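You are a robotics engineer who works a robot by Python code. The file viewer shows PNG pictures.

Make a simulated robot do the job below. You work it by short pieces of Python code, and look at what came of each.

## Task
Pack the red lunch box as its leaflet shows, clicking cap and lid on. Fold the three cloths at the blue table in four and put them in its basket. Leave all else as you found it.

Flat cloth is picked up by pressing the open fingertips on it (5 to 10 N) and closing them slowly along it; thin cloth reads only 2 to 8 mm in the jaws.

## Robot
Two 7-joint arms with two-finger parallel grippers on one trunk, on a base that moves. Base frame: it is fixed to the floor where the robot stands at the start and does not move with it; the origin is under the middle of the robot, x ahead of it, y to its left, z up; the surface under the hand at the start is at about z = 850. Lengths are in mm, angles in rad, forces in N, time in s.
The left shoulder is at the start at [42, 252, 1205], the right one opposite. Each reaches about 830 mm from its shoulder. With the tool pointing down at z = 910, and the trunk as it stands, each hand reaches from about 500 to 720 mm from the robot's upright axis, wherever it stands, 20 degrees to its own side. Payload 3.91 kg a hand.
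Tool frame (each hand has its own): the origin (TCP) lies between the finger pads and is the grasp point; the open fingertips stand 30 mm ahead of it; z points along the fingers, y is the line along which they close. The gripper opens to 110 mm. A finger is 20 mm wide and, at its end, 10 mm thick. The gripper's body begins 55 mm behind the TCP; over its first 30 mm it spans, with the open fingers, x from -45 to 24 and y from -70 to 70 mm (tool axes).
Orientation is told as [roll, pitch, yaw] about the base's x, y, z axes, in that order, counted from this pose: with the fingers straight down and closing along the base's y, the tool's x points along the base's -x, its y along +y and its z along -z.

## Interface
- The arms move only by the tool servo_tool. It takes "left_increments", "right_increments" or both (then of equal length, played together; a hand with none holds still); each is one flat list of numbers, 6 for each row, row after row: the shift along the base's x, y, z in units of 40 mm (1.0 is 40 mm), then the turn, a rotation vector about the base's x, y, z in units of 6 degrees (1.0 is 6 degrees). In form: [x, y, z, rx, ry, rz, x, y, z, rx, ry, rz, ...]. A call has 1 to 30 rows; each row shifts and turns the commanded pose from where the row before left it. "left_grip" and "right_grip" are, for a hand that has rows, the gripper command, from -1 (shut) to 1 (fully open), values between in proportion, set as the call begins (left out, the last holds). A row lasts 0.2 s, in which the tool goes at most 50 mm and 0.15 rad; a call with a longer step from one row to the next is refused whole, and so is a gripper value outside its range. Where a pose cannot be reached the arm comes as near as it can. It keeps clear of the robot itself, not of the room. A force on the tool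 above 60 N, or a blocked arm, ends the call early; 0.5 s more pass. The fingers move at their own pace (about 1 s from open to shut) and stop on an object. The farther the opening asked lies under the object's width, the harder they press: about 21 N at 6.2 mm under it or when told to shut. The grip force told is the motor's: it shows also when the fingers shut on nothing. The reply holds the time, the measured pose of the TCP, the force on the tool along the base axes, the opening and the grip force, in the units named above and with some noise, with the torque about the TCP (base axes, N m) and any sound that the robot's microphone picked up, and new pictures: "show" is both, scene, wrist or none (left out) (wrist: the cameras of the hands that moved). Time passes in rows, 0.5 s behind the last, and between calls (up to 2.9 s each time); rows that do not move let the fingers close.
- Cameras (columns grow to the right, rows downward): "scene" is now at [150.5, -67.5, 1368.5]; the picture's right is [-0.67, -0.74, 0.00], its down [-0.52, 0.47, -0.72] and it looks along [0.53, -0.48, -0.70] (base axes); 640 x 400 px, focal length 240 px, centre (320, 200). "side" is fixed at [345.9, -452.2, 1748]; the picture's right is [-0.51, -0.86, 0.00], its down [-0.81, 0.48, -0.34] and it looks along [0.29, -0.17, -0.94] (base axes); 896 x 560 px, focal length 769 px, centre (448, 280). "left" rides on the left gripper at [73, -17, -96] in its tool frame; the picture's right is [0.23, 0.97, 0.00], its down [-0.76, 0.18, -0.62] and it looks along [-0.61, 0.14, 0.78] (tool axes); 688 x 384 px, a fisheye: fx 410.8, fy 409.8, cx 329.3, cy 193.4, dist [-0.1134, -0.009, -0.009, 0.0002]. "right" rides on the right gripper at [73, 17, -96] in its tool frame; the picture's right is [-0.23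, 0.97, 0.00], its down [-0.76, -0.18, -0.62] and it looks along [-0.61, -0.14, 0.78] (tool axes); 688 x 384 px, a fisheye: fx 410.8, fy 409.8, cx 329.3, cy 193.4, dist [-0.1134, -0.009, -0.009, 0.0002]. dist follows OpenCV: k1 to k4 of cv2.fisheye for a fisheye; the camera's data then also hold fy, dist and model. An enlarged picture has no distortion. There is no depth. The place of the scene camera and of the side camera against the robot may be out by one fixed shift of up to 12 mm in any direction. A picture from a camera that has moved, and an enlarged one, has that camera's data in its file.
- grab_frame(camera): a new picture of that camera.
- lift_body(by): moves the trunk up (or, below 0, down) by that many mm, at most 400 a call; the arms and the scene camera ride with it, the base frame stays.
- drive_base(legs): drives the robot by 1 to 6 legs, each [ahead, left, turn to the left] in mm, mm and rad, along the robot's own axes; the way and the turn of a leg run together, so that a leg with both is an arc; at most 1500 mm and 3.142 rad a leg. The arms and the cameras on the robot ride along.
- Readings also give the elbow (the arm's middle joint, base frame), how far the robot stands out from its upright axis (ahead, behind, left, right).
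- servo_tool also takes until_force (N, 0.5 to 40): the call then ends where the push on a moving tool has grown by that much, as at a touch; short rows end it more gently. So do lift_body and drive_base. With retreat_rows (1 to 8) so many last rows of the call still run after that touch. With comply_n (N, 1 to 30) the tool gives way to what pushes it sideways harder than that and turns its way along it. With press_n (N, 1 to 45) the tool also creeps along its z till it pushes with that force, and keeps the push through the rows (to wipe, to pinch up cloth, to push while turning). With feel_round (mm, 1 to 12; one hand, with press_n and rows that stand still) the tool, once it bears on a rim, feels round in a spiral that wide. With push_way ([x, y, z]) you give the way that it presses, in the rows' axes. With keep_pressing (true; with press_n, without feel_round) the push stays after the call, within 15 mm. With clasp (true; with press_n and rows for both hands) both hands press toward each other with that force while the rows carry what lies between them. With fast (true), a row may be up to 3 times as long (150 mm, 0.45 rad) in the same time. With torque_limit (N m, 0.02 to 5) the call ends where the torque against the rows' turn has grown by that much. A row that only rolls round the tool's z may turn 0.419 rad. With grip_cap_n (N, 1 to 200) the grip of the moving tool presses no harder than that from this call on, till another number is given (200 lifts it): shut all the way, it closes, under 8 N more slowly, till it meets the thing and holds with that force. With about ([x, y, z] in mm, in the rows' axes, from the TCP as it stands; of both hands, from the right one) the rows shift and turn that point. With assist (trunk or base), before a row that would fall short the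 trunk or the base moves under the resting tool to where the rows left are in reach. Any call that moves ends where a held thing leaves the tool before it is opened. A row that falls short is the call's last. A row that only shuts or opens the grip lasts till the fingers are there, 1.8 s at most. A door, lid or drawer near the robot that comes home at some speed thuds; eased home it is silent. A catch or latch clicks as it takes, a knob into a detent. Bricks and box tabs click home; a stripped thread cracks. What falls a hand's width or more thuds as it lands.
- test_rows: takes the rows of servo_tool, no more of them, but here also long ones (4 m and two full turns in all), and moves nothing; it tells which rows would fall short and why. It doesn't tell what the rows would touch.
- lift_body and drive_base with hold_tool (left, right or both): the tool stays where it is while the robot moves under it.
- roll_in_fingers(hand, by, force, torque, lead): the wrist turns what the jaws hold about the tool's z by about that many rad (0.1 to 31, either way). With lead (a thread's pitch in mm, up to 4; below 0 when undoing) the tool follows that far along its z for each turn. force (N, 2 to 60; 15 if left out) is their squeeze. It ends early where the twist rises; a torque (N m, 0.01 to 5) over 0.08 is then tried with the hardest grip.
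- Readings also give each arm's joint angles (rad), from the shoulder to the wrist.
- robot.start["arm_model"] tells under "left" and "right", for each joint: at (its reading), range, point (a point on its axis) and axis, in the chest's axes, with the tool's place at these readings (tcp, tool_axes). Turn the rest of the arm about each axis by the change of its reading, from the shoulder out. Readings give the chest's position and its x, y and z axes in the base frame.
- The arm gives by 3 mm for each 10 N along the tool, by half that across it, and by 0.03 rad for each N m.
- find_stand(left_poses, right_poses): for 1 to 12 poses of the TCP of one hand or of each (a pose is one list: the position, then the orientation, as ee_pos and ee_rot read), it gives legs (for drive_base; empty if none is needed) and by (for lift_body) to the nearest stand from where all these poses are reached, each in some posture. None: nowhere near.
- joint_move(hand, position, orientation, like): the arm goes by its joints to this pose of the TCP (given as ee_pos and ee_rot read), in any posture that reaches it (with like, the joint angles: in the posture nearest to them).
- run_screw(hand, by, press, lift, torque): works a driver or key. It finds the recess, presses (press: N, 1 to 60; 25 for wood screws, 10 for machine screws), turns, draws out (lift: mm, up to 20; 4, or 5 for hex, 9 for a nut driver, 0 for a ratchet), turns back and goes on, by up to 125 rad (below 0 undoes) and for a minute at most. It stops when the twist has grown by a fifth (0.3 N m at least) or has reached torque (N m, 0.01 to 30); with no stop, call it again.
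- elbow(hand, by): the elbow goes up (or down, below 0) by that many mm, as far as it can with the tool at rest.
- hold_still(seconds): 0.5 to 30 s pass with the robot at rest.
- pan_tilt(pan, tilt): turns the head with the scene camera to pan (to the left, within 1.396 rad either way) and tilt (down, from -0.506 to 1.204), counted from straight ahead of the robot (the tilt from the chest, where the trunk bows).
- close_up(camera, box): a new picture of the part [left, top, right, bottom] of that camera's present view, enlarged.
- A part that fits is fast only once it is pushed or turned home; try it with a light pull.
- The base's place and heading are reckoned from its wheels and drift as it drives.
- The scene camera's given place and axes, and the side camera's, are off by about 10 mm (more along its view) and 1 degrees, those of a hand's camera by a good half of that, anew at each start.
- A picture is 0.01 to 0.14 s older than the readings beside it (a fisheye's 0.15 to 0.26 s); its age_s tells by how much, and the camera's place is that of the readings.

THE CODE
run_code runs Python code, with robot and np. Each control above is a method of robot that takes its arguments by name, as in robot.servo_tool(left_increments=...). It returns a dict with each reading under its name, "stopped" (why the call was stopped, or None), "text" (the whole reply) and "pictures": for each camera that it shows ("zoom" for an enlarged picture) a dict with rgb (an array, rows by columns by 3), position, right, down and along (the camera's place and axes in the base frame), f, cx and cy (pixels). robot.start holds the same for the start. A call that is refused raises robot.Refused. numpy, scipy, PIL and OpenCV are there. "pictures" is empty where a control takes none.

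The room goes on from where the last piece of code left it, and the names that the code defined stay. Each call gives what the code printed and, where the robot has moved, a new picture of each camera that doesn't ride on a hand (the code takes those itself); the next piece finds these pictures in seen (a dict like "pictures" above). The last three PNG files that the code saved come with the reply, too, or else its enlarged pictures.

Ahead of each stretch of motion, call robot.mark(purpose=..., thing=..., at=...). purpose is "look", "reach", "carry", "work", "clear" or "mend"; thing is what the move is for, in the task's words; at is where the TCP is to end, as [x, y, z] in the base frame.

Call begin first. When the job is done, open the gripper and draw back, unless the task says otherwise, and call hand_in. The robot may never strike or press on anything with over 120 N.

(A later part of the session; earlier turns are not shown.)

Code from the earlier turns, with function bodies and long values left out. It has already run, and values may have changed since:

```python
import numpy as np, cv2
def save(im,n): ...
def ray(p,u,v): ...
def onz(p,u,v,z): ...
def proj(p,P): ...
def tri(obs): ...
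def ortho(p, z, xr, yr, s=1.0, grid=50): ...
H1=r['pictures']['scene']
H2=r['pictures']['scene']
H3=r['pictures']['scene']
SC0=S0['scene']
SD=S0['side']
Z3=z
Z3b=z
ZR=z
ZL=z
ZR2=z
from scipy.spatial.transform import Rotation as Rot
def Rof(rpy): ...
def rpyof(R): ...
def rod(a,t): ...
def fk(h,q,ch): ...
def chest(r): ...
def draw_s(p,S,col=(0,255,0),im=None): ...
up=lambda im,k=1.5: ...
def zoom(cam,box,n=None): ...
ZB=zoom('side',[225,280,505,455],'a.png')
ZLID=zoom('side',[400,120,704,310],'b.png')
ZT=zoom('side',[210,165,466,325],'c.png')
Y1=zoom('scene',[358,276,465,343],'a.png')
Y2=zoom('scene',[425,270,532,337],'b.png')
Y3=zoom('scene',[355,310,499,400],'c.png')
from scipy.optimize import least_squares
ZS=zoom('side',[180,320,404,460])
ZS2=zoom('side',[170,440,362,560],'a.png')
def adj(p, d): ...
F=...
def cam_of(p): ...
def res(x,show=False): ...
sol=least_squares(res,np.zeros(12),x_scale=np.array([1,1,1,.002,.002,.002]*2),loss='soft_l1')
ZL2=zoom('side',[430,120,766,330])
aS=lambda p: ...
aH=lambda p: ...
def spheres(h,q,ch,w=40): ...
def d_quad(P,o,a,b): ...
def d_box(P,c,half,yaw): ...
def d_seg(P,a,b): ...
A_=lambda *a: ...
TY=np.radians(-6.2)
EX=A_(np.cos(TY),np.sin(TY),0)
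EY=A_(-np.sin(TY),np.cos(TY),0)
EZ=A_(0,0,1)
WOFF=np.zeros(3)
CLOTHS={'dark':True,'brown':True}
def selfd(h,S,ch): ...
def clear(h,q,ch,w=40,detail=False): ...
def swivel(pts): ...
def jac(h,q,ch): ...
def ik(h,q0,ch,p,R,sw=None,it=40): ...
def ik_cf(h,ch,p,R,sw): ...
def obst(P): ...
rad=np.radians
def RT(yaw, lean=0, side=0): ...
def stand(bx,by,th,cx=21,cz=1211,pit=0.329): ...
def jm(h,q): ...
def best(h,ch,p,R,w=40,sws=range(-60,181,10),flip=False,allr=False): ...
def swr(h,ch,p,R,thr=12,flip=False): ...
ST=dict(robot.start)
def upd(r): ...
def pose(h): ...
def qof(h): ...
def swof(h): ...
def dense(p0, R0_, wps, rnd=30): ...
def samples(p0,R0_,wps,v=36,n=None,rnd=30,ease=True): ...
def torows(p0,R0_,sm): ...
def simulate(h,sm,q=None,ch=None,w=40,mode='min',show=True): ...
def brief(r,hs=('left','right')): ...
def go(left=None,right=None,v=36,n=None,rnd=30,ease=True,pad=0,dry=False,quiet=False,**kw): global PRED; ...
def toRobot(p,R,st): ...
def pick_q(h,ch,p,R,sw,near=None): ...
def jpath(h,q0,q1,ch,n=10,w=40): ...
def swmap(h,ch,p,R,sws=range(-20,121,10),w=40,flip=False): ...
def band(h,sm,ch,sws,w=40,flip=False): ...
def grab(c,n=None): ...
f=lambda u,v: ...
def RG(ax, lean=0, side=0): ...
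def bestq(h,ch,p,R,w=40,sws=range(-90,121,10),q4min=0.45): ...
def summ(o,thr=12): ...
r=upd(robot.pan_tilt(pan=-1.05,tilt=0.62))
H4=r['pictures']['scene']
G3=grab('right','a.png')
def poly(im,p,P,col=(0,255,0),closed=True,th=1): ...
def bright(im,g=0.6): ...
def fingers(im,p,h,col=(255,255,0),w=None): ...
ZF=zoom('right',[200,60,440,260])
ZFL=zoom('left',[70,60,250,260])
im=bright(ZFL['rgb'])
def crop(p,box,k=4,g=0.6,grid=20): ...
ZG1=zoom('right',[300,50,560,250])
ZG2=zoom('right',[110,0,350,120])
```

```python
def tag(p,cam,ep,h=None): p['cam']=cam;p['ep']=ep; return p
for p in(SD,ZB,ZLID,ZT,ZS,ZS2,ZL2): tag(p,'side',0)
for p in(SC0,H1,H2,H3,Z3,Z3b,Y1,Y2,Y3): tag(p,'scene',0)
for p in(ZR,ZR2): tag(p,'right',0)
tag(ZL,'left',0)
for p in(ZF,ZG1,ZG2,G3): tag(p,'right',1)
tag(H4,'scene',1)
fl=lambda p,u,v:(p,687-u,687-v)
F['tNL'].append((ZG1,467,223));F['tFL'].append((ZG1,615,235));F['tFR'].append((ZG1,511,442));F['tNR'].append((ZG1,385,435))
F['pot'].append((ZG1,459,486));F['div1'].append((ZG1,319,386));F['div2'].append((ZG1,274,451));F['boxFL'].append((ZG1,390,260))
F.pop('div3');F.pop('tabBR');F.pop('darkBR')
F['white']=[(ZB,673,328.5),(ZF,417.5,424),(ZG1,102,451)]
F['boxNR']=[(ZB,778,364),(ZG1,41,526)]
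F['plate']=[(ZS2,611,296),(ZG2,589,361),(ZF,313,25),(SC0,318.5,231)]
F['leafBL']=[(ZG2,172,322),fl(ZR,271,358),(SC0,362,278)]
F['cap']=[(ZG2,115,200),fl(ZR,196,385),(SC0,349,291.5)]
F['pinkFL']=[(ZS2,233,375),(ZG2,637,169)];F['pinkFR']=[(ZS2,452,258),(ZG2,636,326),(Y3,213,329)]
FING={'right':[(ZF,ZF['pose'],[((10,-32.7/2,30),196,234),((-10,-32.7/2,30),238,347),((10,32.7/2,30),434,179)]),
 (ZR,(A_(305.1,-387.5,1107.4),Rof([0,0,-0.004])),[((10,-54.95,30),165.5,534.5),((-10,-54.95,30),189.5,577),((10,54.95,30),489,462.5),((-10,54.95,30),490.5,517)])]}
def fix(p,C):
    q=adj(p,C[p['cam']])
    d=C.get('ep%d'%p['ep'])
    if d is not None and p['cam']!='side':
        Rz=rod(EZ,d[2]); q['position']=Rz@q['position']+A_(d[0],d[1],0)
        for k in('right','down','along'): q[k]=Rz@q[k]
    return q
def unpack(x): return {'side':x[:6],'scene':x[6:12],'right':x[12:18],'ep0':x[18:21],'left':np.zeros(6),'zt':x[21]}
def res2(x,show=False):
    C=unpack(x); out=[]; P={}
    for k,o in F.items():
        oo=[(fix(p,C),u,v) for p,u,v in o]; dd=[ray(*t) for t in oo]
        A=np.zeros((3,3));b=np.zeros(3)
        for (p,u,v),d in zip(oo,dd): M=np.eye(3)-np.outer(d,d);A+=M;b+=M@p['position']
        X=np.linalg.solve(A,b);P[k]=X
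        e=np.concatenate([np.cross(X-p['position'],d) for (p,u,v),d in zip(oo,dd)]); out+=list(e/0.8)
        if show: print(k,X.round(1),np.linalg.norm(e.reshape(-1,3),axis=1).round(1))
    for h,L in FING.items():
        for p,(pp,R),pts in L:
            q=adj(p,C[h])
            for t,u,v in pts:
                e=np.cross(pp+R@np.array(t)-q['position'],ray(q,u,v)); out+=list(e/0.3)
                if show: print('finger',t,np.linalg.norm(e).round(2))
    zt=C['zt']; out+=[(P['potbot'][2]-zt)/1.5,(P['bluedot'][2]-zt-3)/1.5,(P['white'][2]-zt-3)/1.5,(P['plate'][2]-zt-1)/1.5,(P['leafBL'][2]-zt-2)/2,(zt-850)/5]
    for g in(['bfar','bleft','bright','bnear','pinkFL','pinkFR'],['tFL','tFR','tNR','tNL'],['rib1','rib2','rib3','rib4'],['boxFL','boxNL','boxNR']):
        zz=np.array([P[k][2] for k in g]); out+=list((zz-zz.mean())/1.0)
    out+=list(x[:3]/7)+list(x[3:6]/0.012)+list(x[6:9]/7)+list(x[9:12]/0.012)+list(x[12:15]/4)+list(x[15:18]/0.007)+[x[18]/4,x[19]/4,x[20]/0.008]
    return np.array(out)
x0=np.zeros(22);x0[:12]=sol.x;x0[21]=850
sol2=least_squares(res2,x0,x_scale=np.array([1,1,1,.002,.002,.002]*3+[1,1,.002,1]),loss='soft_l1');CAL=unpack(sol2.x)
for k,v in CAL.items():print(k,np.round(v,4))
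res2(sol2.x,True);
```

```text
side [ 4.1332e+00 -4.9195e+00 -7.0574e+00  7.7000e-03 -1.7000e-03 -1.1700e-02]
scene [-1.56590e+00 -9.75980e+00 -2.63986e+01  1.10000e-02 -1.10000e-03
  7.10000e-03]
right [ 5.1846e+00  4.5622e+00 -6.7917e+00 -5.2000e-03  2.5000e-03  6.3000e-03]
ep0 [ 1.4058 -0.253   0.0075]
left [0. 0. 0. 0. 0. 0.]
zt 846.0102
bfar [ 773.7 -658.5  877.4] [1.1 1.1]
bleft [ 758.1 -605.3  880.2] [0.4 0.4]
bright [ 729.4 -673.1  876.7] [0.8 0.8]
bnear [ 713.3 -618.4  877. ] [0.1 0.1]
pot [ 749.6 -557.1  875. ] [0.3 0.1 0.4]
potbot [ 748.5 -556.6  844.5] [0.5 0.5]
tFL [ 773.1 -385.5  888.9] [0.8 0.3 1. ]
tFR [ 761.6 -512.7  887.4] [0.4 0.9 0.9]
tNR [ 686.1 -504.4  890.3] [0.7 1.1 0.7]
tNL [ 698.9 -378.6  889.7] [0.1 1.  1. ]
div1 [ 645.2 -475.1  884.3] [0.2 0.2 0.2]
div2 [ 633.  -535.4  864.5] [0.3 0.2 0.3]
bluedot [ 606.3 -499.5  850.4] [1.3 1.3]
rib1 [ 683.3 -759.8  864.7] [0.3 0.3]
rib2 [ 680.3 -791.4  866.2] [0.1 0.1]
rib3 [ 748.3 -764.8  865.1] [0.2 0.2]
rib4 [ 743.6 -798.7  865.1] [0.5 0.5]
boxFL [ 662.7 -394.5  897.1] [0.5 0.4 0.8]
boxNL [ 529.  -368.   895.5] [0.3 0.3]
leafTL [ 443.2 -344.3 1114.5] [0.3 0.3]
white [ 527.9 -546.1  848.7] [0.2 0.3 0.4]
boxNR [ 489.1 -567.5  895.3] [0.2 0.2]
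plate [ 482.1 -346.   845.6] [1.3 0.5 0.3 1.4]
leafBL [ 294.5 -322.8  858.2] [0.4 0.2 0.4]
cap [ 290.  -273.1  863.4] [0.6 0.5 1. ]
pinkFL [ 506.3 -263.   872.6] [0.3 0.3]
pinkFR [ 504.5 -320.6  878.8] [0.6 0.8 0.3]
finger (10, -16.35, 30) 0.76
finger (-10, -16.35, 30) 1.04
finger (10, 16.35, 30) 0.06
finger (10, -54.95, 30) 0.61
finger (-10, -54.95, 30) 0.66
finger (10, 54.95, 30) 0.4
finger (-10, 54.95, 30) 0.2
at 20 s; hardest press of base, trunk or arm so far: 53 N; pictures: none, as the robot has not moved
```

```python
cS=lambda p:adj(p,CAL['side'])
print('TR',onz(cS(SD),725,322,1112).round(),'tabBR',onz(cS(SD),566,113,848).round(),onz(cS(SD),0,328,848).round(),'tabFR',onz(cS(SD),805,538,848).round(),'leafBR',onz(cS(SD),714,511,850).round())
print('darkBR',tri([(fix(Z3,CAL),566,240),(cS(SD),304,151)]),'rail end',tri([(fix(Z3,CAL),612,110),(cS(SD),326,12)]))
print('brownTL',tri([(fix(H2,CAL),533,104),(fix(Z3,CAL),74,120),(fix(H4,CAL),145,76)]),'BL',tri([(fix(H2,CAL),501,177),(fix(Z3,CAL),80,272),(fix(H4,CAL),168,150)]),'BR',tri([(fix(Z3,CAL),324,250),(fix(H4,CAL),272,135),(fix(SC0,CAL),211,88)]))
print('cab',tri([(fix(H2,CAL),435,153),(fix(H3,CAL),131,256)]),tri([(fix(H2,CAL),490,100),(fix(H3,CAL),222,174),(fix(H4,CAL),114,78)]))
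def obst(P):
    P=P-WOFF; o={}
    o['leaf']=np.minimum(d_quad(P,A_(443,-342,1113),A_(-48,-428,0),A_(-152,17,-263)),d_quad(P,A_(470,-420,850),A_(-32,-280,0),A_(-75,9,180)))-2
    o['wall']=-((P-A_(762,-885,0))@EX)
    o['cab']=np.minimum(d_box(P,A_(450,64,650)+EX*200+EY*400,A_(200,400,655),TY),d_box(P,A_(425,72,1285)+EX*210+EY*400,A_(210,400,24),TY))
    o['rail']=np.minimum(d_seg(P,(768,10,1305),(700,-560,1305)),d_seg(P,(700,-560,1305),(800,-572,1305)))-10
    o['table']=d_box(P,A_(162,-818,425)+EX*300+EY*450,A_(300,450,425),TY)
    o['fridge']=d_box(P,A_(72,-350,425)-EX*260-EY*300,A_(260,300,425),TY)
    o['rwall']=(P-A_(748,-1010,0))@EY
    if CLOTHS['dark']: o['dark']=d_quad(P,A_(715,-295,1305),A_(-26,-235,0),A_(0,0,-128))+5
    if CLOTHS['brown']: o['brown']=d_quad(P,A_(748,-30,1305),A_(-27,-245,0),A_(0,0,-128))+5
    return o
ch=chest(ST); HV=([610,-420,1050],RT(-96))
swmap('right',ch,*HV,range(-20,81,20))
qH=pick_q('right',ch,*HV,30); print(qof('right'),qH.round(2)); jpath('right',qof('right'),qH,ch)
sm=samples(A_(*HV[0]),HV[1],[([660,-438,965],None),([692,-441,940],None),([692,-441,910],None)]); qq=simulate('right',sm,q=qH)
sm=samples(*sm[-1],[([688,-441,965],None),([640,-450,975],RT(-70)),([582,-458,975],RT(-11)),([582,-458,915],RT(-11))]); qq=simulate('right',sm,q=qq[-1])
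```

```text
TR [ 396. -767. 1112.] tabBR [ 765. -885.  848.] [ 853. -116.  848.] tabFR [ 168. -819.  848.] leafBR [ 243. -747.  850.]
darkBR (array([ 686.7, -513.7, 1188.4]), array([0.9, 0.9])) rail end (array([ 696.9, -560.7, 1323.2]), array([1.7, 1.7]))
brownTL (array([ 717.9,  -26.6, 1344.2]), array([1.4, 3.6, 3.7])) BL (array([ 693.5,  -20.7, 1216.9]), array([2.8, 3.9, 3.6])) BR (array([ 646.9, -221. , 1231.2]), array([2.1, 1.2, 0.9]))
cab (array([ 383.2,   73. , 1340.2]), array([0.5, 0.5])) (array([ 797.4,   34.3, 1336. ]), array([1.3, 3.3, 3.1]))
[ 610 -420 1050]
     -20 [ 2.83  0.31  2.19  1.82  0.51  0.77 -2.19] {'rail': 68, 'dark': 44}
     20 [ 0.13  2.47 -0.69  1.82 -0.51  0.77 -1.37] {'rail': 73, 'dark': 44}
     40 [ 0.35  2.26 -0.63  1.82 -0.9   0.96 -1.09] {'rail': 69, 'dark': 44}
     60 [ 0.64  2.04 -0.64  1.82 -1.18  1.2  -0.92] {'rail': 67, 'dark': 44}
     80 [ 1.15  1.84 -0.89  1.82 -1.4   1.48 -0.84] {'rail': 66, 'dark': 44}
[ 0.185  1.613  0.705  2.19  -1.192  1.991 -0.487] [ 0.24  2.36 -0.65  1.82 -0.72  0.85 -1.21]
0.0 [ 498. -283. 1179.] tilt 0 sw 106 {'leaf': 58}
0.1 [ 501. -267. 1161.] tilt 5 sw 98 {'leaf': 78}
0.2 [ 505. -256. 1142.] tilt 9 sw 90 {}
0.3 [ 511. -251. 1122.] tilt 13 sw 82 {}
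0.4 [ 519. -252. 1103.] tilt 15 sw 75 {}
0.5 [ 530. -260. 1084.] tilt 16 sw 67 {'leaf': 73}
0.6 [ 543. -276. 1067.] tilt 16 sw 60 {'leaf': 68, 'dark': 74}
0.7 [ 559. -299. 1053.] tilt 15 sw 52 {'leaf': 68, 'dark': 63}
0.8 [ 576. -331. 1045.] tilt 11 sw 45 {'leaf': 76, 'dark': 55}
0.9 [ 594. -372. 1043.] tilt 6 sw 37 {'rail': 77, 'dark': 51}
1.0 [ 610. -420. 1050.] tilt 0 sw 30 {'rail': 71, 'dark': 44}
0 [ 618. -423. 1037.] ok sw 29 [ 0.2   2.33 -0.64  1.78 -0.73  0.84 -1.21] {'rail': 72, 'dark': 43}
1 [ 633. -428. 1011.] ok sw 30 [ 0.12  2.27 -0.6   1.71 -0.75  0.82 -1.22] {'dark': 28}
2 [ 648. -434.  985.] ok sw 30 [ 0.03  2.2  -0.54  1.64 -0.77  0.81 -1.23] {'rail': 78, 'dark': 12}
3 [ 666. -438.  962.] ok sw 31 [-0.09  2.14 -0.45  1.54 -0.79  0.82 -1.24] {'wall': 71, 'rail': 72, 'dark': 4}
4 [ 685. -440.  940.] ok sw 32 [-0.22  2.09 -0.33  1.43 -0.8   0.83 -1.26] {'wall': 53, 'rail': 74, 'dark': 15}
5 [ 692. -441.  921.] ok sw 32 [-0.33  2.06 -0.25  1.37 -0.8   0.82 -1.27] {'wall': 45, 'dark': 23}
6 [ 692. -441.  910.] ok sw 31 [-0.37  2.05 -0.22  1.36 -0.8   0.81 -1.27] {'wall': 45, 'dark': 27}
0 [ 691. -441.  927.] ok sw 32 [-0.3   2.06 -0.27  1.39 -0.8   0.83 -1.27] {'wall': 47, 'dark': 21}
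1 [ 687. -441.  956.] ok sw 33 [-0.18  2.09 -0.35  1.43 -0.8   0.87 -1.28] {'wall': 50, 'rail': 65, 'dark': -1}
2 [ 678. -443.  967.] ok sw 34 [-0.09  2.1  -0.41  1.48 -0.82  0.88 -1.34] {'wall': 58, 'rail': 66, 'dark': -8}
3 [ 666. -445.  970.] ok sw 35 [-0.01  2.1  -0.46  1.53 -0.86  0.87 -1.43] {'wall': 68, 'rail': 73, 'dark': -2}
4 [ 654. -447.  972.] ok sw 36 [ 0.06  2.1  -0.52  1.58 -0.89  0.86 -1.52] {'wall': 78, 'dark': 7}
5 [ 643. -449.  974.] ok sw 36 [ 0.13  2.11 -0.58  1.63 -0.91  0.86 -1.61] {'dark': 17}
6 [ 635. -451.  975.] ok sw 37 [ 0.18  2.11 -0.61  1.66 -0.94  0.85 -1.71] {'dark': 24}
7 [ 628. -452.  975.] ok sw 38 [ 0.22  2.11 -0.64  1.69 -0.96  0.85 -1.8 ] {'dark': 29}
8 [ 622. -452.  975.] ok sw 38 [ 0.26  2.1  -0.67  1.72 -0.98  0.85 -1.9 ] {'dark': 35}
9 [ 616. -453.  975.] ok sw 39 [ 0.3   2.1  -0.7   1.74 -1.01  0.85 -2.  ] {'dark': 41}
10 [ 609. -454.  975.] ok sw 40 [ 0.33  2.11 -0.73  1.77 -1.02  0.85 -2.1 ] {'dark': 47}
11 [ 603. -455.  975.] ok sw 40 [ 0.37  2.11 -0.76  1.79 -1.04  0.85 -2.2 ] {'dark': 53}
12 [ 597. -456.  975.] ok sw 40 [ 0.4   2.11 -0.79  1.81 -1.06  0.84 -2.3 ] {'leaf': 74, 'dark': 59}
13 [ 590. -457.  975.] ok sw 41 [ 0.43  2.12 -0.82  1.84 -1.08  0.84 -2.4 ] {'leaf': 64, 'dark': 65}
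14 [ 585. -458.  972.] ok sw 41 [ 0.46  2.11 -0.84  1.86 -1.1   0.83 -2.49] {'leaf': 57, 'dark': 71}
15 [ 582. -458.  952.] ok sw 41 [ 0.44  2.08 -0.86  1.85 -1.14  0.8  -2.51] {'leaf': 64, 'dark': 78}
16 [ 582. -458.  927.] ok sw 40 [ 0.4   2.03 -0.85  1.84 -1.19  0.76 -2.48] {'leaf': 57}
17 [ 582. -458.  915.] ok sw 40 [ 0.38  2.   -0.85  1.83 -1.21  0.75 -2.47] {'leaf': 51}
at 20 s; hardest press of base, trunk or arm so far: 53 N; pictures: none, as the robot has not moved
```

```python
def jmove(h,p,R,q):
    r=upd(robot.joint_move(hand=h,position=[float(x) for x in p],orientation=[float(x) for x in rpyof(R)],like=[float(x) for x in q])); brief(r,(h,)); print('  asked q',np.round(q,2)); return r
robot.mark(purpose='reach',thing='black tray of the lunch box',at=[692,-441,910])
r=jmove('right',*HV,qH)
G5=tag(grab('right','a.png'),'right',1)
ZH1=tag(zoom('right',[170,0,490,230]),'right',1); save(bright(ZH1['rgb'],0.7),'b.png')
ZH2=tag(zoom('right',[340,0,640,210]),'right',1); save(bright(ZH2['rgb'],0.7),'c.png')
```

```text
t 22.9 stopped: None
  right [610.2, -420.2, 1050.6] [  0.    0.2 -96.2] w 32.7 gf 0.1 F [-0.3, -0.1, 0.0] T [0.02, -0.03, 0.0] sw 32 [ 0.26  2.34 -0.65  1.81 -0.75  0.87 -1.19] {'rail': 70, 'dark': 43}
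  * hardest press of base, trunk or arm so far : 53 N
  * stops so far : 2
  asked q [ 0.24  2.36 -0.65  1.82 -0.72  0.85 -1.21]
at 23 s; hardest press of base, trunk or arm so far: 53 N; pictures: scene, side, a.png, b.png, c.png
```

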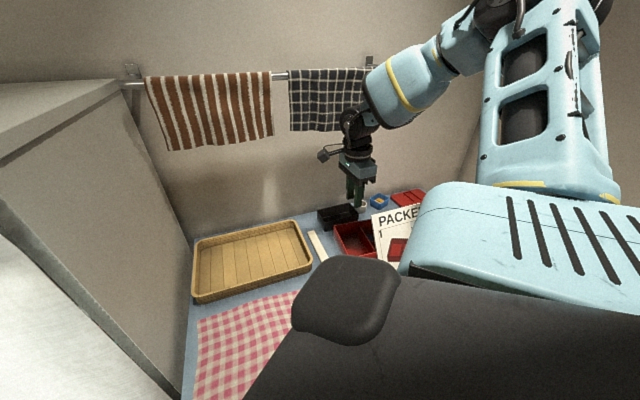

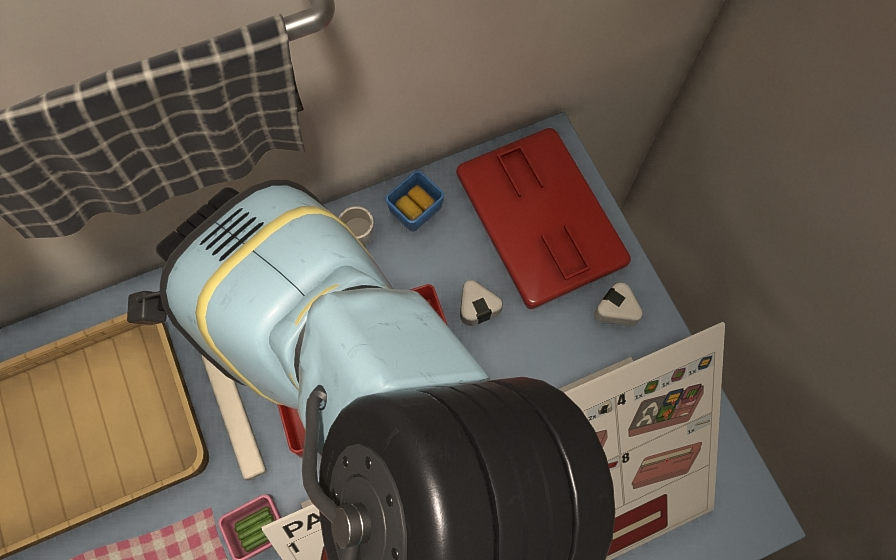

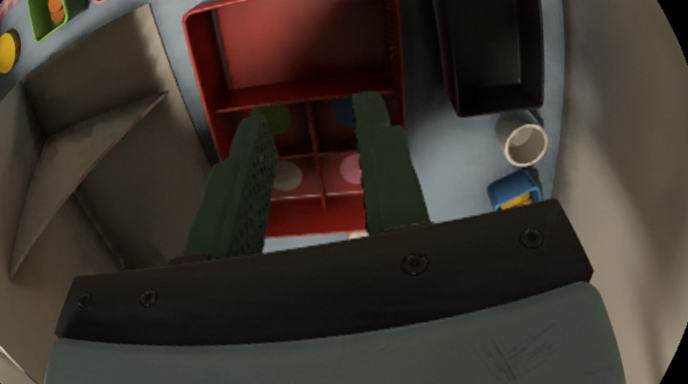

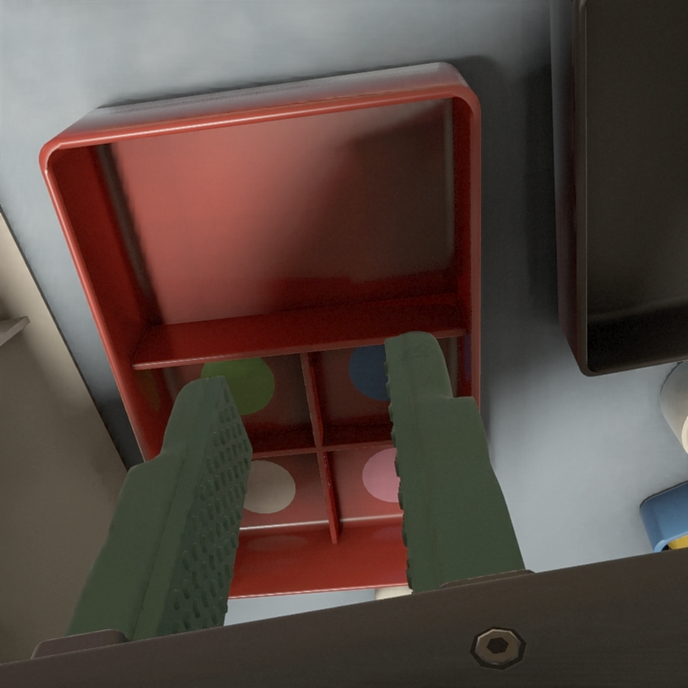

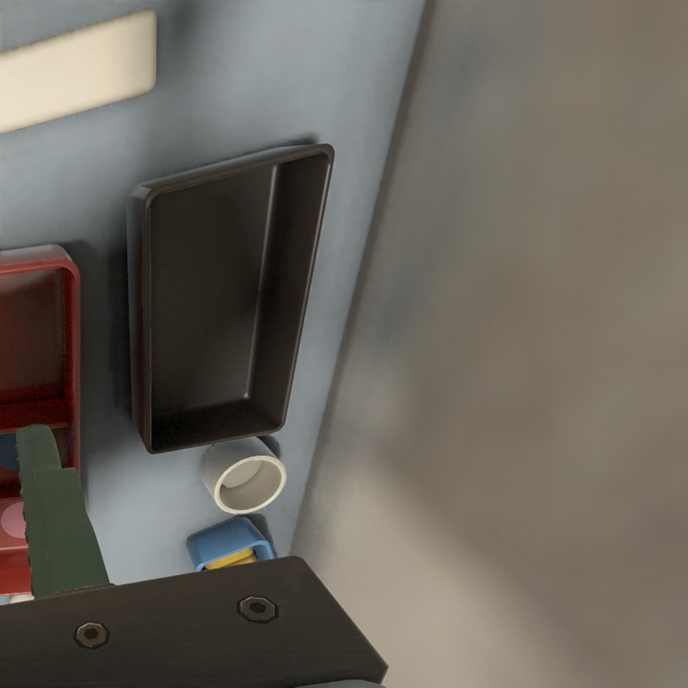

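```python
F['boxNL'].append((ZH1,46,153));F['boxFL'].append((ZH1,470,93));F['div1'].append((ZH1,466,332))
F['cross']=[(ZB,565,259),(ZH1,321,449)];F['midR']=[(ZB,717,211),(ZH1,336,543)]
F['tNL'].append((ZH2,148,196));F['tFL'].append((ZH2,329,149));F['tFR'].append((ZH2,283,430));F['tNR'].append((ZH2,151,450));F['pot'].append((ZH2,249.5,484.5))
F['strut']=[(G5,166,93),(ZF,277,216)]
F['plate'].append((G5,150,3.5))
SIG={'side':0.6,'right':0.6,'left':0.6,'scene':2.0}
def res2(x,show=False):
    C=unpack(x); out=[]; P={}
    for k,o in F.items():
        oo=[(fix(p,C),u,v) for p,u,v in o]; dd=[ray(*t) for t in oo]; ww=[1/SIG[p['cam']] for p,u,v in o]
        A=np.zeros((3,3));b=np.zeros(3)
        for (p,u,v),d,w in zip(oo,dd,ww): M=(np.eye(3)-np.outer(d,d))*w*w;A+=M;b+=M@p['position']
        X=np.linalg.solve(A,b);P[k]=X
        e=np.array([np.cross(X-p['position'],d) for (p,u,v),d in zip(oo,dd)]); out+=list((e*np.array(ww)[:,None]).ravel())
        if show: print(k,X.round(1),np.linalg.norm(e,axis=1).round(1))
    for h,L in FING.items():
        for p,(pp,R),pts in L:
            q=adj(p,C[h])
            for t,u,v in pts:
                t=A_(t[0]*(1+x[22]/10),t[1]+np.sign(t[1])*x[23],t[2])
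                e=np.cross(pp+R@t-q['position'],ray(q,u,v)); out+=list(e/0.25)
                if show: print('finger',t.round(1),np.linalg.norm(e).round(2))
    zt=C['zt']; out+=[(P['potbot'][2]-zt)/1.5,(P['bluedot'][2]-zt-3)/1.5,(P['white'][2]-zt-3)/1.5,(P['plate'][2]-zt-1)/1.5,(zt-850)/5,x[22]/1,x[23]/0.7]
    for g in(['bfar','bleft','bright','bnear','pinkFL','pinkFR'],['tFL','tFR','tNR','tNL'],['rib1','rib2','rib3','rib4'],['boxFL','boxNL','boxNR'],['cross','midR','div2']):
        zz=np.array([P[k][2] for k in g]); out+=list((zz-zz.mean())/0.8)
    out+=list(x[:3]/7)+list(x[3:6]/0.012)+list(x[6:9]/7)+list(x[9:12]/0.012)+list(x[12:15]/4)+list(x[15:18]/0.007)+[x[18]/4,x[19]/4,x[20]/0.008]
    global PTS; PTS=P
    return np.array(out)
def solve(show=True):
    global sol2,CAL
    x0=np.zeros(24);x0[:len(sol2.x)]=sol2.x
    sol2=least_squares(res2,x0,x_scale=np.array([1,1,1,.002,.002,.002]*3+[1,1,.002,1,1,1]),loss='soft_l1');CAL=unpack(sol2.x)
    for k,v in CAL.items():print(k,np.round(v,4).tolist())
    print(sol2.x[22:].round(2)); res2(sol2.x,show)
solve()
cR=lambda p:adj(p,CAL['right'])
```

```text
side [5.006, -12.766, -22.8126, 0.0061, 0.0076, -0.0056]
scene [-10.3417, -9.7826, -25.0732, 0.0162, 0.008, 0.0008]
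right [5.2969, 1.5159, -8.5828, -0.0268, 0.0024, 0.0089]
ep0 [0.4076, -2.3854, 0.0027]
left [0.0, 0.0, 0.0, 0.0, 0.0, 0.0]
zt 847.1056
[-0.2   0.58]
bfar [ 775.2 -672.4  879.4] [1.8 0.2]
bleft [ 760.3 -617.9  882. ] [0.4 0. ]
bright [ 731.5 -686.1  878.8] [1.4 0.1]
bnear [ 715.2 -630.7  878.7] [0.2 0. ]
pot [ 750.7 -568.4  879.7] [1.6 0.4 2.6 2.7]
potbot [ 751.2 -568.1  846.4] [1.1 0.1]
tFL [ 779.1 -395.9  886.5] [1.6 1.8 2.2 2.6]
tFR [ 763.4 -523.8  892.2] [2.6 0.8 3.1 3.4]
tNR [ 688.6 -514.8  891.1] [0.7 0.9 0.8 0.5]
tNL [ 703.8 -387.5  887. ] [2.  1.8 2.4 1.5]
div1 [ 646.9 -484.4  885.5] [0.5 0.3 0.9 0.9]
div2 [ 634.3 -545.6  866.2] [0.7 0.4 0.4]
bluedot [ 608.3 -508.4  851.7] [2.  0.2]
rib1 [ 683.6 -774.3  866.9] [0.1 0. ]
rib2 [ 680.1 -806.6  868.5] [0.7 0.1]
rib3 [ 749.  -779.9  867.6] [0.6 0.1]
rib4 [ 744.5 -814.1  867.9] [0.6 0.1]
boxFL [ 666.1 -402.4  894.9] [2.9 1.1 1.2 0.3]
boxNL [ 530.9 -373.   894.2] [2.4 0.9 1. ]
leafTL [ 444.9 -347.5 1116. ] [0.7 0.1]
white [ 527.8 -555.8  850.8] [0.9 0.4 0.7]
boxNR [ 488.3 -577.1  897.5] [0.7 0.7]
plate [ 483.7 -351.2  845.5] [0.9 1.9 1.9 1.8 3.7]
leafBL [ 295.7 -327.3  862.1] [0.3 0.2 1.8]
cap [ 291.2 -278.   866.2] [0.2 0.1 2.5]
pinkFL [ 507.1 -268.   876.3] [0.6 0.6]
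pinkFR [ 505.2 -325.9  881.4] [0.4 0.4 0.5]
cross [ 567.2 -531.7  865.2] [0.7 0.7]
midR [ 553.9 -590.5  866.7] [1. 1.]
strut [ 464.2 -431.2  854.6] [1.5 1.5]
finger [  9.8 -16.9  30. ] 0.2
finger [ -9.8 -16.9  30. ] 0.48
finger [ 9.8 16.9 30. ] 0.39
finger [  9.8 -55.5  30. ] 0.52
finger [ -9.8 -55.5  30. ] 0.29
finger [ 9.8 55.5 30. ] 0.14
finger [-9.8 55.5 30. ] 0.35
at 23 s; hardest press of base, trunk or arm so far: 53 N; pictures: none, as the robot has not moved
```

```python
def vkey(p): return (p['cam'],)+tuple(np.round(np.array(p['position'])/2).astype(int)) if p['cam'] in('right','left') else None
PAR={}
def build():
    global PRI
    PRI={'side':[9,9,16,.012,.012,.012],'scene':[9,9,16,.012,.012,.012],'right':[4,4,7,.008,.008,.008],'left':[4,4,7,.008,.008,.008],'shift':[6,6,6],'zt':[5],'fing':[0.7,0.7]}
    for o in F.values():
        for p,u,v in o:
            k=vkey(p)
            if k: PRI[k]=[2,2,2,.005,.005,.005]
            if p['ep']!=EPOCH and p['cam']!='side': PRI['ep%d'%p['ep']]=[4,4,.008]
    for k in PRI: PAR.setdefault(k,np.zeros(len(PRI[k])))
def fixp(p,C=None,view=True):
    C=PAR if C is None else C; q=adj(p,C[p['cam']]); k=vkey(p)
    if view and k in C:
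        Rv=Rot.from_rotvec(C[k][3:]).as_matrix(); q['position']=q['position']+C[k][:3]
        for a in('right','down','along'): q[a]=Rv@q[a]
    if p['cam'] in('side','scene'): q['position']=q['position']+C['shift']
    d=C.get('ep%d'%p['ep']) if p['ep']!=EPOCH else None
    if d is not None and p['cam']!='side':
        Rz=rod(EZ,d[2]); q['position']=Rz@q['position']+A_(d[0],d[1],0)
        for a in('right','down','along'): q[a]=Rz@q[a]
    return q
EPOCH=1
LEVEL=[['bfar','bleft','bright','bnear','pinkFL','pinkFR'],['tFL','tFR','tNR','tNL'],['rib1','rib2','rib3','rib4'],['boxFL','boxNL','boxNR'],['cross','midR','div2']]
ONT={'potbot':0,'bluedot':3,'white':3,'plate':1}
def res3(C,show=False):
    out=[];P={};cache={}
    for k,o in F.items():
        oo=[]
        for p,u,v in o:
            if id(p) not in cache: cache[id(p)]=fixp(p,C)
            oo.append((cache[id(p)],u,v))
        dd=[ray(*t) for t in oo]; ww=[1/SIG[p['cam']] for p,u,v in o]; A=np.zeros((3,3));b=np.zeros(3)
        for (p,u,v),d,w in zip(oo,dd,ww): M=(np.eye(3)-np.outer(d,d))*w*w;A+=M;b+=M@p['position']
        X=np.linalg.solve(A,b);P[k]=X
        e=np.cross(X-np.array([p['position'] for p,u,v in oo]),np.array(dd)); out+=list((e*np.array(ww)[:,None]).ravel())
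        if show: print(k,X.round(1),np.linalg.norm(e,axis=1).round(1))
    for h,L in FING.items():
        for p,(pp,R),pts in L:
            q=adj(p,C[h])
            for t,u,v in pts:
                t=A_(t[0]*(1+C['fing'][0]/10),t[1]+np.sign(t[1])*C['fing'][1],t[2])
                e=np.cross(pp+R@t-q['position'],ray(q,u,v)); out+=list(e/0.25)
                if show: print('finger',t.round(1),np.linalg.norm(e).round(2))
    zt=850+C['zt'][0]; out+=[(P[k][2]-zt-d)/1.2 for k,d in ONT.items()]
    for g in LEVEL:
        zz=np.array([P[k][2] for k in g]); out+=list((zz-zz.mean())/0.8)
    for k in PRI: out+=list(C[k]/np.array(PRI[k]))
    global PTS; PTS=P
    return np.array(out)
def solve(show=True):
    build(); ks=list(PRI); n=np.cumsum([0]+[len(PRI[k]) for k in ks]); sc=np.concatenate([PRI[k] for k in ks])
    un=lambda x:{k:x[n[i]:n[i+1]]*sc[n[i]:n[i+1]] for i,k in enumerate(ks)}
    s=least_squares(lambda x:res3(un(x)),np.concatenate([PAR[k] for k in ks])/sc,loss='soft_l1',f_scale=2,max_nfev=25)
    PAR.update(un(s.x)); print('cost',s.cost)
    for k in ks: print(k,PAR[k].round(4).tolist())
    res3(PAR,show)
solve()
```

```text
cost 63.14989356851951
side [0.9399, -4.4388, -9.9759, 0.0036, 0.0055, -0.0023]
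scene [-6.3727, -6.941, -26.3051, 0.0122, 0.0081, 0.006]
right [6.8406, 4.2639, -8.4677, -0.0089, -0.0063, 0.0026]
left [0.0, -0.0, 0.0, 0.0, 0.0, -0.0]
shift [2.9448, -2.5635, 2.7011]
zt [-0.9897]
fing [-0.2573, 0.6717]
ep0 [3.0001, 2.5893, 0.0032]
('right', np.int64(249), np.int64(-104), np.int64(637)) [0.4762, -1.5335, 1.2797, 0.0003, -0.0078, -0.0091]
('right', np.int64(317), np.int64(-175), np.int64(573)) [-1.3529, 0.9591, -1.9422, 0.0003, 0.0105, 0.0151]
('right', np.int64(116), np.int64(-185), np.int64(601)) [0.4964, 0.791, 0.3947, 0.0019, -0.0012, 0.0001]
bfar [ 769.4 -663.8  880.2] [1.9 0.2]
bleft [ 755.  -610.1  882.9] [0.6 0.1]
bright [ 726.3 -677.2  879.8] [1.4 0.1]
bnear [ 710.5 -622.6  879.8] [0.2 0. ]
pot [ 746.8 -561.7  878.2] [0.5 0.4 0.2 0.4]
potbot [ 746.3 -561.   847.5] [0.9 0.1]
tFL [ 772.3 -390.8  891.5] [1.2 0.8 0.7 0.4]
tFR [ 758.9 -517.4  892. ] [1.8 0.9 1.1 1.1]
tNR [ 685.1 -508.6  891.8] [0.7 1.1 1.  1. ]
tNL [ 698.9 -382.8  891.9] [0.2 1.1 1.3 0.4]
div1 [ 643.8 -478.6  887.1] [0.4 0.  0.2 0.3]
div2 [ 630.6 -538.6  868. ] [1.  0.1 0.1]
bluedot [ 605.6 -501.9  853.1] [2.3 0.2]
rib1 [ 678.9 -763.7  867.9] [0.4 0. ]
rib2 [ 675.2 -795.4  869.5] [0.2 0. ]
rib3 [ 743.2 -769.5  868.5] [0.5 0. ]
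rib4 [ 738.7 -803.   868.7] [0.9 0.1]
boxFL [ 662.2 -397.6  899.1] [0.9 0.9 0.4 0.8]
boxNL [ 528.9 -369.7  899.5] [1.2 0.2 0.2]
leafTL [ 445.  -344.4 1115.8] [1.1 0.1]
white [ 525.5 -548.3  852. ] [0.1 0.3 0.4]
boxNR [ 486.6 -569.2  898.7] [0.1 0.1]
plate [ 482.5 -346.7  850.3] [0.4 0.4 0.3 2.5 0.6]
leafBL [ 295.  -321.8  862.6] [0.1 0.1 0.5]
cap [ 290.6 -272.6  866.8] [0.1 0.2 1.6]
pinkFL [ 507.3 -264.6  875.8] [0.4 0.4]
pinkFR [ 504.9 -322.   882.5] [0.5 0.6 0.9]
cross [ 565.6 -525.2  866.6] [0. 0.]
midR [ 553.  -583.5  866.5] [0. 0.]
strut [ 462.3 -427.2  856.4] [0.4 0.4]
finger [  9.7 -17.   30. ] 0.15
finger [ -9.7 -17.   30. ] 0.33
finger [ 9.7 17.  30. ] 0.4
finger [  9.7 -55.6  30. ] 0.42
finger [ -9.7 -55.6  30. ] 0.2
finger [ 9.7 55.6 30. ] 0.18
finger [-9.7 55.6 30. ] 0.16
at 23 s; hardest press of base, trunk or arm so far: 53 N; pictures: none, as the robot has not moved
```

```python
cR=lambda p:adj(p,PAR['right'])
def totold(p,X):
    c=PAR[vkey(p)]; o=cR(p)['position']; return o+Rot.from_rotvec(c[3:]).as_matrix().T@(np.array(X)-o-c[:3])
T={k:totold(ZH1,PTS[k]) for k in('tNL','tNR','tFL','tFR','boxFL','boxNL','boxNR')}
for k,v in T.items(): print(k,v.round(1))
mid=(T['tNL']+T['tNR'])/2; d=T['tNL']-T['tNR']+T['tFL']-T['tFR']; yawT=np.degrees(np.arctan2(d[1],d[0]))-90; print(mid,yawT)
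r=go(right=[([660,-440,962],None),([mid[0]-1,mid[1],940],RT(yawT-90))],v=30,right_grip=-0.6)
def look(h='right',box=(170,0,490,230),g=0.7):
    z=tag(zoom(h,box),h,EPOCH); z['pose']=pose(h); z['w']=ST[h+'_width']; return z
def tortho(z,zz,c,yaw,half=(60,60),s=6,grid=10,g=0.7,marks=(),h=None):
    # top view at height zz around c; picture's up = direction yaw; labels are mm from c
    p=adj(z,PAR[z['cam']]) if z['cam'] in('left','right') else fixp(z); ex=A_(np.cos(rad(yaw)),np.sin(rad(yaw)),0); ey=np.cross(EZ,ex); c=A_(c[0],c[1],zz)
    a=np.arange(half[0],-half[0],-1/s);b=np.arange(half[1],-half[1],-1/s);Aa,Bb=np.meshgrid(a,b,indexing='ij')
    uv=(proj(p,c+Aa[...,None]*ex+Bb[...,None]*ey)-0.5).astype(np.float32); im=bright(cv2.remap(z['rgb'],uv[...,0],uv[...,1],cv2.INTER_CUBIC),g); ov=im.copy()
    for x in range(-(half[0]//grid)*grid,half[0]+1,grid): cv2.line(ov,(0,int((half[0]-x)*s)),(im.shape[1],int((half[0]-x)*s)),(255,255,0) if x else (0,255,255),1)
    for y in range(-(half[1]//grid)*grid,half[1]+1,grid): cv2.line(ov,(int((half[1]-y)*s),0),(int((half[1]-y)*s),im.shape[0]),(255,255,0) if y else (0,255,255),1)
    im=cv2.addWeighted(im,0.7,ov,0.3,0)
    for x in range(-(half[0]//grid)*grid,half[0]+1,grid): cv2.putText(im,str(x),(2,int((half[0]-x)*s)-2),0,0.38,(0,255,255),1)
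    for y in range(-(half[1]//grid)*grid,half[1]+1,grid): cv2.putText(im,str(y),(int((half[1]-y)*s)+2,12),0,0.38,(0,255,255),1)
    for P,col in marks:
        D=np.array(P,float)[:,:2]-c[:2]; q=np.stack([(half[1]-D@ey[:2])*s,(half[0]-D@ex[:2])*s],1); cv2.polylines(im,[(q*16).astype(np.int32)],True,col,1,cv2.LINE_AA,4)
    return im
def tips(h='right',w=None,pr=None):
    pp,R=pose(h) if pr is None else pr; w=ST[h+'_width'] if w is None else w
    return [([pp+R@A_(x,s*y,30) for x,y in[(-10,w/2),(10,w/2),(10,w/2+10),(-10,w/2+10)]],(0,255,0)) for s in(-1,1)]
K1=look(); save(bright(K1['rgb']),'a.png'); save(tortho(K1,893,pose('right')[0],yawT,(90,80),5,marks=tips()),'b.png')
```

```text
tNL [ 702.5 -384.7  894.5]
tNR [ 686.7 -510.3  894.3]
tFL [ 775.8 -393.8  894.8]
tFR [ 760.4 -520.3  895.3]
boxFL [ 665.5 -399.   901.2]
boxNL [ 532.6 -369.   900.3]
boxNR [ 487.3 -567.9  899.1]
[ 694.61274695 -447.50489013  894.38562302] -7.041007159625195
t 24.6 stopped: None
  right [693.4, -447.3, 938.6] [ -0.1   0.1 -96.5] w 21.6 gf 0.0 F [0.0, 0.0, 0.1] T [0.0, -0.01, 0.0] sw 36 [-0.24  2.04 -0.27  1.37 -0.84  0.89 -1.26] {'wall': 43, 'rail': 73, 'dark': 15}
  * right joints allow a turn about the tool's z of : [5.061, -1.92]
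  * hardest press of base, trunk or arm so far : 53 N
  * stops so far : 2
at 25 s; hardest press of base, trunk or arm so far: 53 N; pictures: scene, side, a.png, b.png
```

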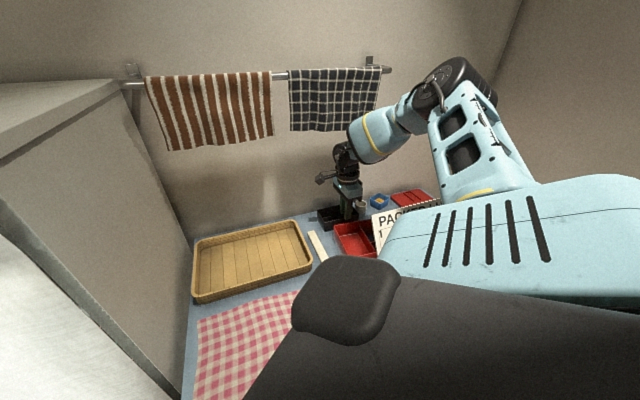

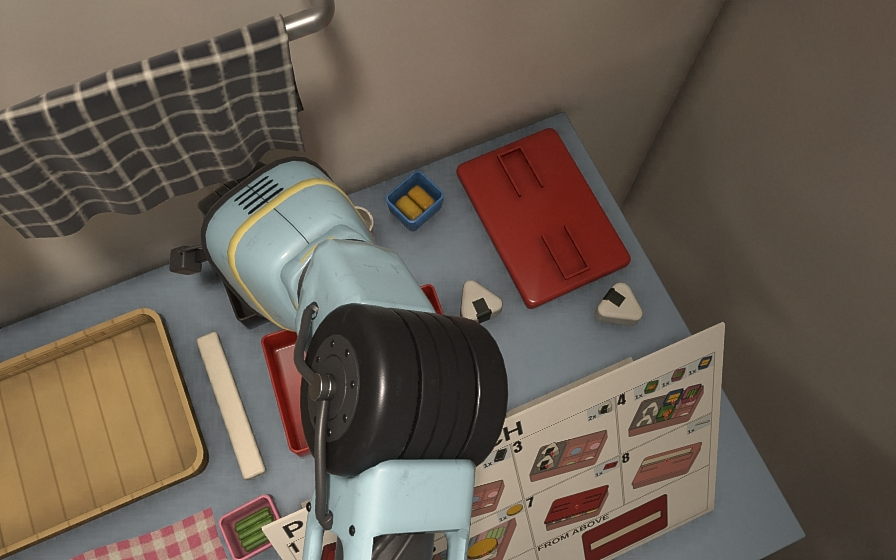

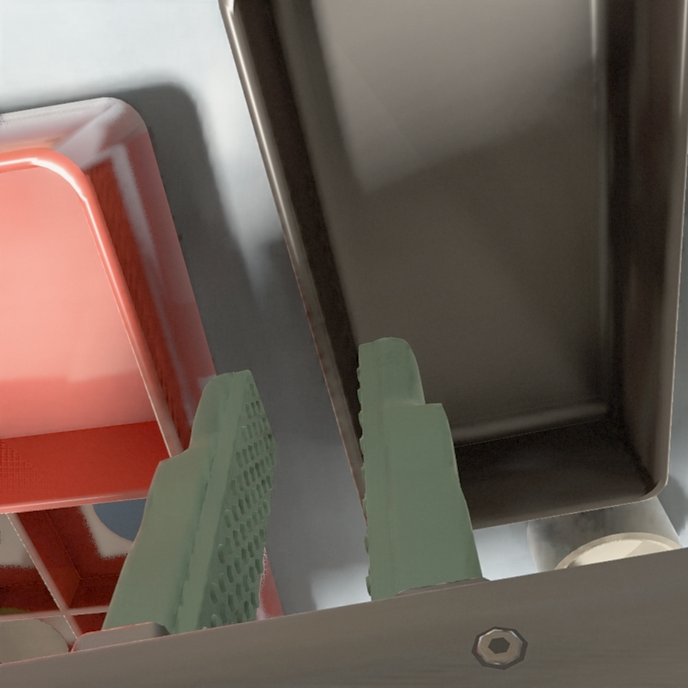

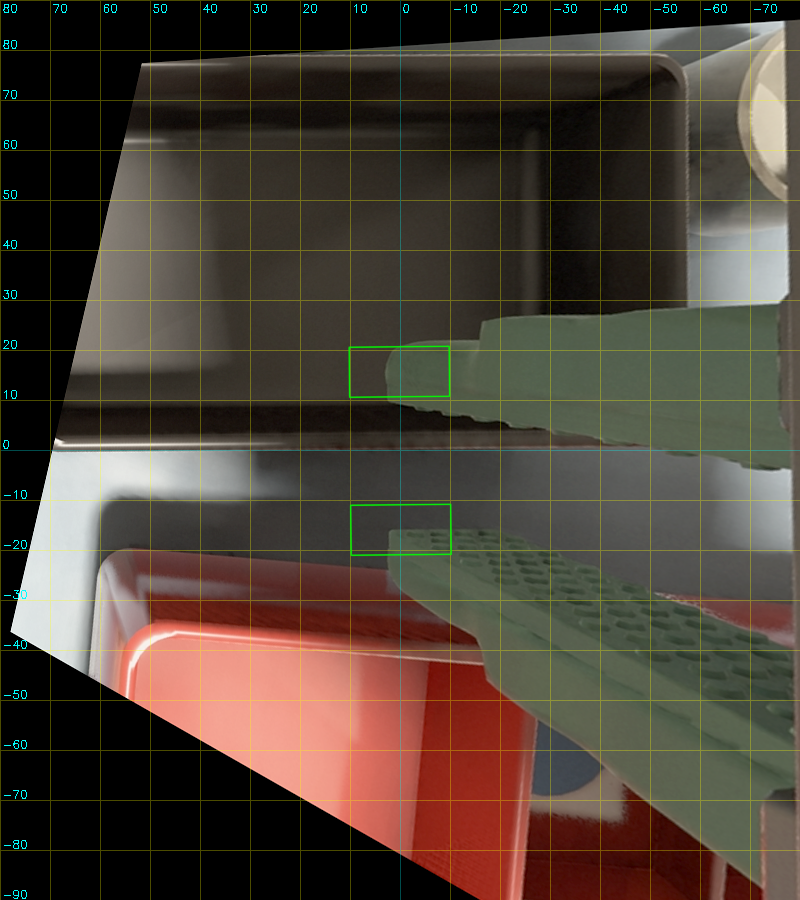

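```python
K2=look(box=(130,0,560,200)); save(bright(K2['rgb'],0.8),'a.png')
K3=look(box=(20,60,280,260)); save(bright(K3['rgb'],0.8),'b.png')
im=bright(K1['rgb']); fingers(im,cR(K1),'right',w=ST['right_width']+1.3); save(im,'c.png')
```

```text
at 25 s; hardest press of base, trunk or arm so far: 53 N; pictures: a.png, b.png, c.png
```

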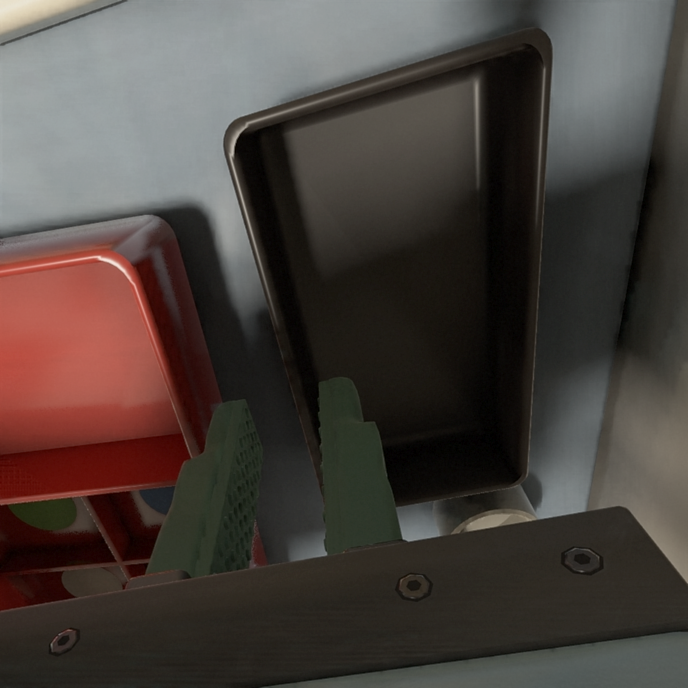

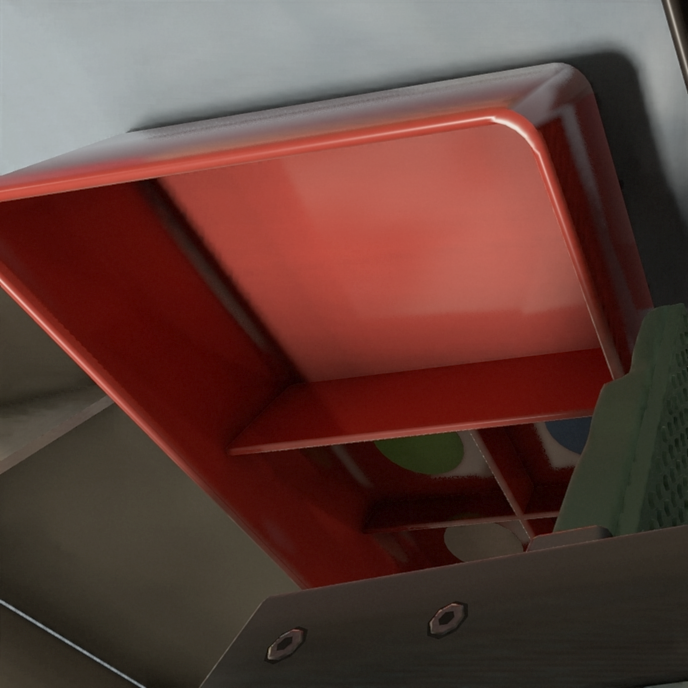

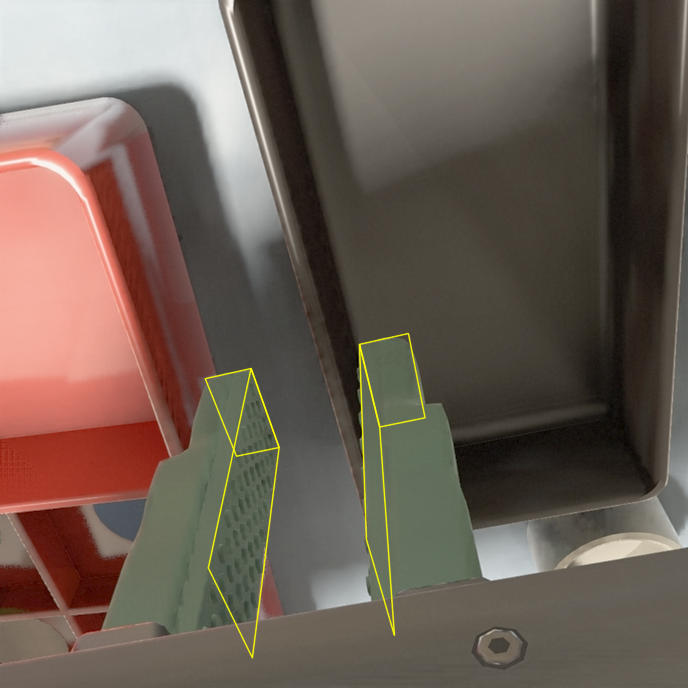

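```python
F['tNL'].append((K2,235,129));F['tFL'].append((K2,541,39));F['tFR'].append((K1,659,489));F['boxFL'].append((K3,526,130));F['cross'].append((K3,521,517))
F['div1n']=[(K3,229,451),(ZH1,134,366)]; LEVEL.append(['div1','div1n'])
FING['right'].append((K1,K1['pose'],[((10,-10.8,30),249,370),((10,10.8,30),359,344.5),((-10,-10.8,30),277,447)]))
solve()
T={k:totold(K1,PTS[k]) for k in('tNL','tNR','tFL','tFR','boxFL','boxNL','boxNR')}
for k,v in T.items(): print(k,v.round(1))
mid=(T['tNL']+T['tNR'])/2; d=T['tNL']-T['tNR']+T['tFL']-T['tFR']; yawT=np.degrees(np.arctan2(d[1],d[0]))-90; print(mid,yawT)
save(tortho(K2,mid[2],pose('right')[0],yawT,(90,90),5,marks=tips()),'b.png')
```

```text
cost 76.64978543217514
side [0.0723, -3.7689, -8.8205, 0.0052, 0.0037, -0.0018]
scene [-6.4804, -7.1932, -26.4136, 0.0124, 0.0086, 0.0061]
right [6.7191, 4.4121, -8.78, -0.0081, -0.005, 0.0025]
left [0.0, 0.0, 0.0, -0.0, -0.0, 0.0]
shift [3.062, -1.6146, 3.0466]
zt [-0.0746]
fing [-0.214, 0.7884]
ep0 [4.2018, 3.3657, 0.0047]
('right', np.int64(249), np.int64(-104), np.int64(637)) [1.8983, -0.2614, 1.7877, 0.0014, -0.0077, -0.0083]
('right', np.int64(317), np.int64(-175), np.int64(573)) [-0.1148, 2.5933, -1.2135, 0.0027, 0.0094, 0.0157]
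('right', np.int64(359), np.int64(-188), np.int64(517)) [-3.5093, -3.4752, -1.2959, -0.0037, -0.0005, 0.0046]
('right', np.int64(116), np.int64(-185), np.int64(601)) [0.7233, 0.9042, 0.4486, 0.0022, -0.0017, 0.0]
bfar [ 771.2 -661.   881.2] [2.  0.2]
bleft [ 756.8 -607.4  883.8] [0.7 0.1]
bright [ 728.1 -674.3  880.9] [1.4 0.1]
bnear [ 712.3 -619.8  880.8] [0.2 0. ]
pot [ 748.9 -559.1  878.7] [0.5 0.4 0.3 0.4]
potbot [ 748.3 -558.3  848.4] [0.9 0.1]
tFL [ 774.4 -388.2  892.1] [1.1 0.7 0.7 0.4 0.1]
tFR [ 761.1 -514.9  892.3] [1.5 0.9 1.1 1.3 0.4]
tNR [ 687.  -506.   892.5] [0.6 1.1 1.  1. ]
tNL [ 701.8 -380.3  890.9] [0.7 1.  1.7 0.5 1.2]
div1 [ 645.7 -476.   887.9] [0.3 0.  0.2 0.3]
div2 [ 632.7 -536.   868.7] [0.8 0.1 0.1]
bluedot [ 607.7 -499.3  854. ] [2.5 0.2]
rib1 [ 680.6 -760.6  869.3] [0.4 0. ]
rib2 [ 677.  -792.2  870.8] [0.2 0. ]
rib3 [ 745.  -766.4  869.7] [0.5 0. ]
rib4 [ 740.4 -799.8  870. ] [0.8 0.1]
boxFL [ 663.7 -395.3  900.8] [0.3 1.  0.6 1.1 1.1]
boxNL [ 530.8 -367.3  900.6] [1.5 0.3 0.2]
leafTL [ 446.7 -342.3 1116.3] [0.9 0.1]
white [ 527.7 -545.6  852.7] [0.1 0.3 0.4]
boxNR [ 488.8 -566.5  899.4] [0.2 0.2]
plate [ 484.5 -344.4  851.4] [0.3 0.4 0.4 2.9 0.6]
leafBL [ 296.8 -320.1  862.9] [0.1 0.1 0.5]
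cap [ 292.3 -270.8  867.2] [0.1 0.2 1.8]
pinkFL [ 509.1 -262.4  877.3] [0.5 0.5]
pinkFR [ 506.8 -319.8  883.6] [0.4 0.5 1.3]
cross [ 567.6 -522.4  867.6] [0.2 0.2 0.2]
midR [ 555.2 -580.8  866.9] [0.1 0.1]
strut [ 464.4 -424.8  857.2] [0.4 0.4]
div1n [ 514.5 -448.   888.1] [0.1 0.1]
finger [  9.8 -17.1  30. ] 0.04
finger [ -9.8 -17.1  30. ] 0.2
finger [ 9.8 17.1 30. ] 0.41
finger [  9.8 -55.7  30. ] 0.5
finger [ -9.8 -55.7  30. ] 0.3
finger [ 9.8 55.7 30. ] 0.24
finger [-9.8 55.7 30. ] 0.19
finger [  9.8 -11.6  30. ] 0.29
finger [ 9.8 11.6 30. ] 0.15
finger [ -9.8 -11.6  30. ] 0.18
tNL [ 705.2 -376.1  892.2]
tNR [ 689.9 -501.8  893.3]
tFL [ 777.8 -384.4  893.3]
tFR [ 763.9 -511.   893.1]
boxFL [ 667.1 -391.1  902. ]
boxNL [ 534.3 -362.4  902.1]
boxNR [ 491.4 -561.5  900.1]
[ 697.57585684 -438.99655283  892.75111288] -6.612652642829687
at 25 s; hardest press of base, trunk or arm so far: 53 N; pictures: b.png
```

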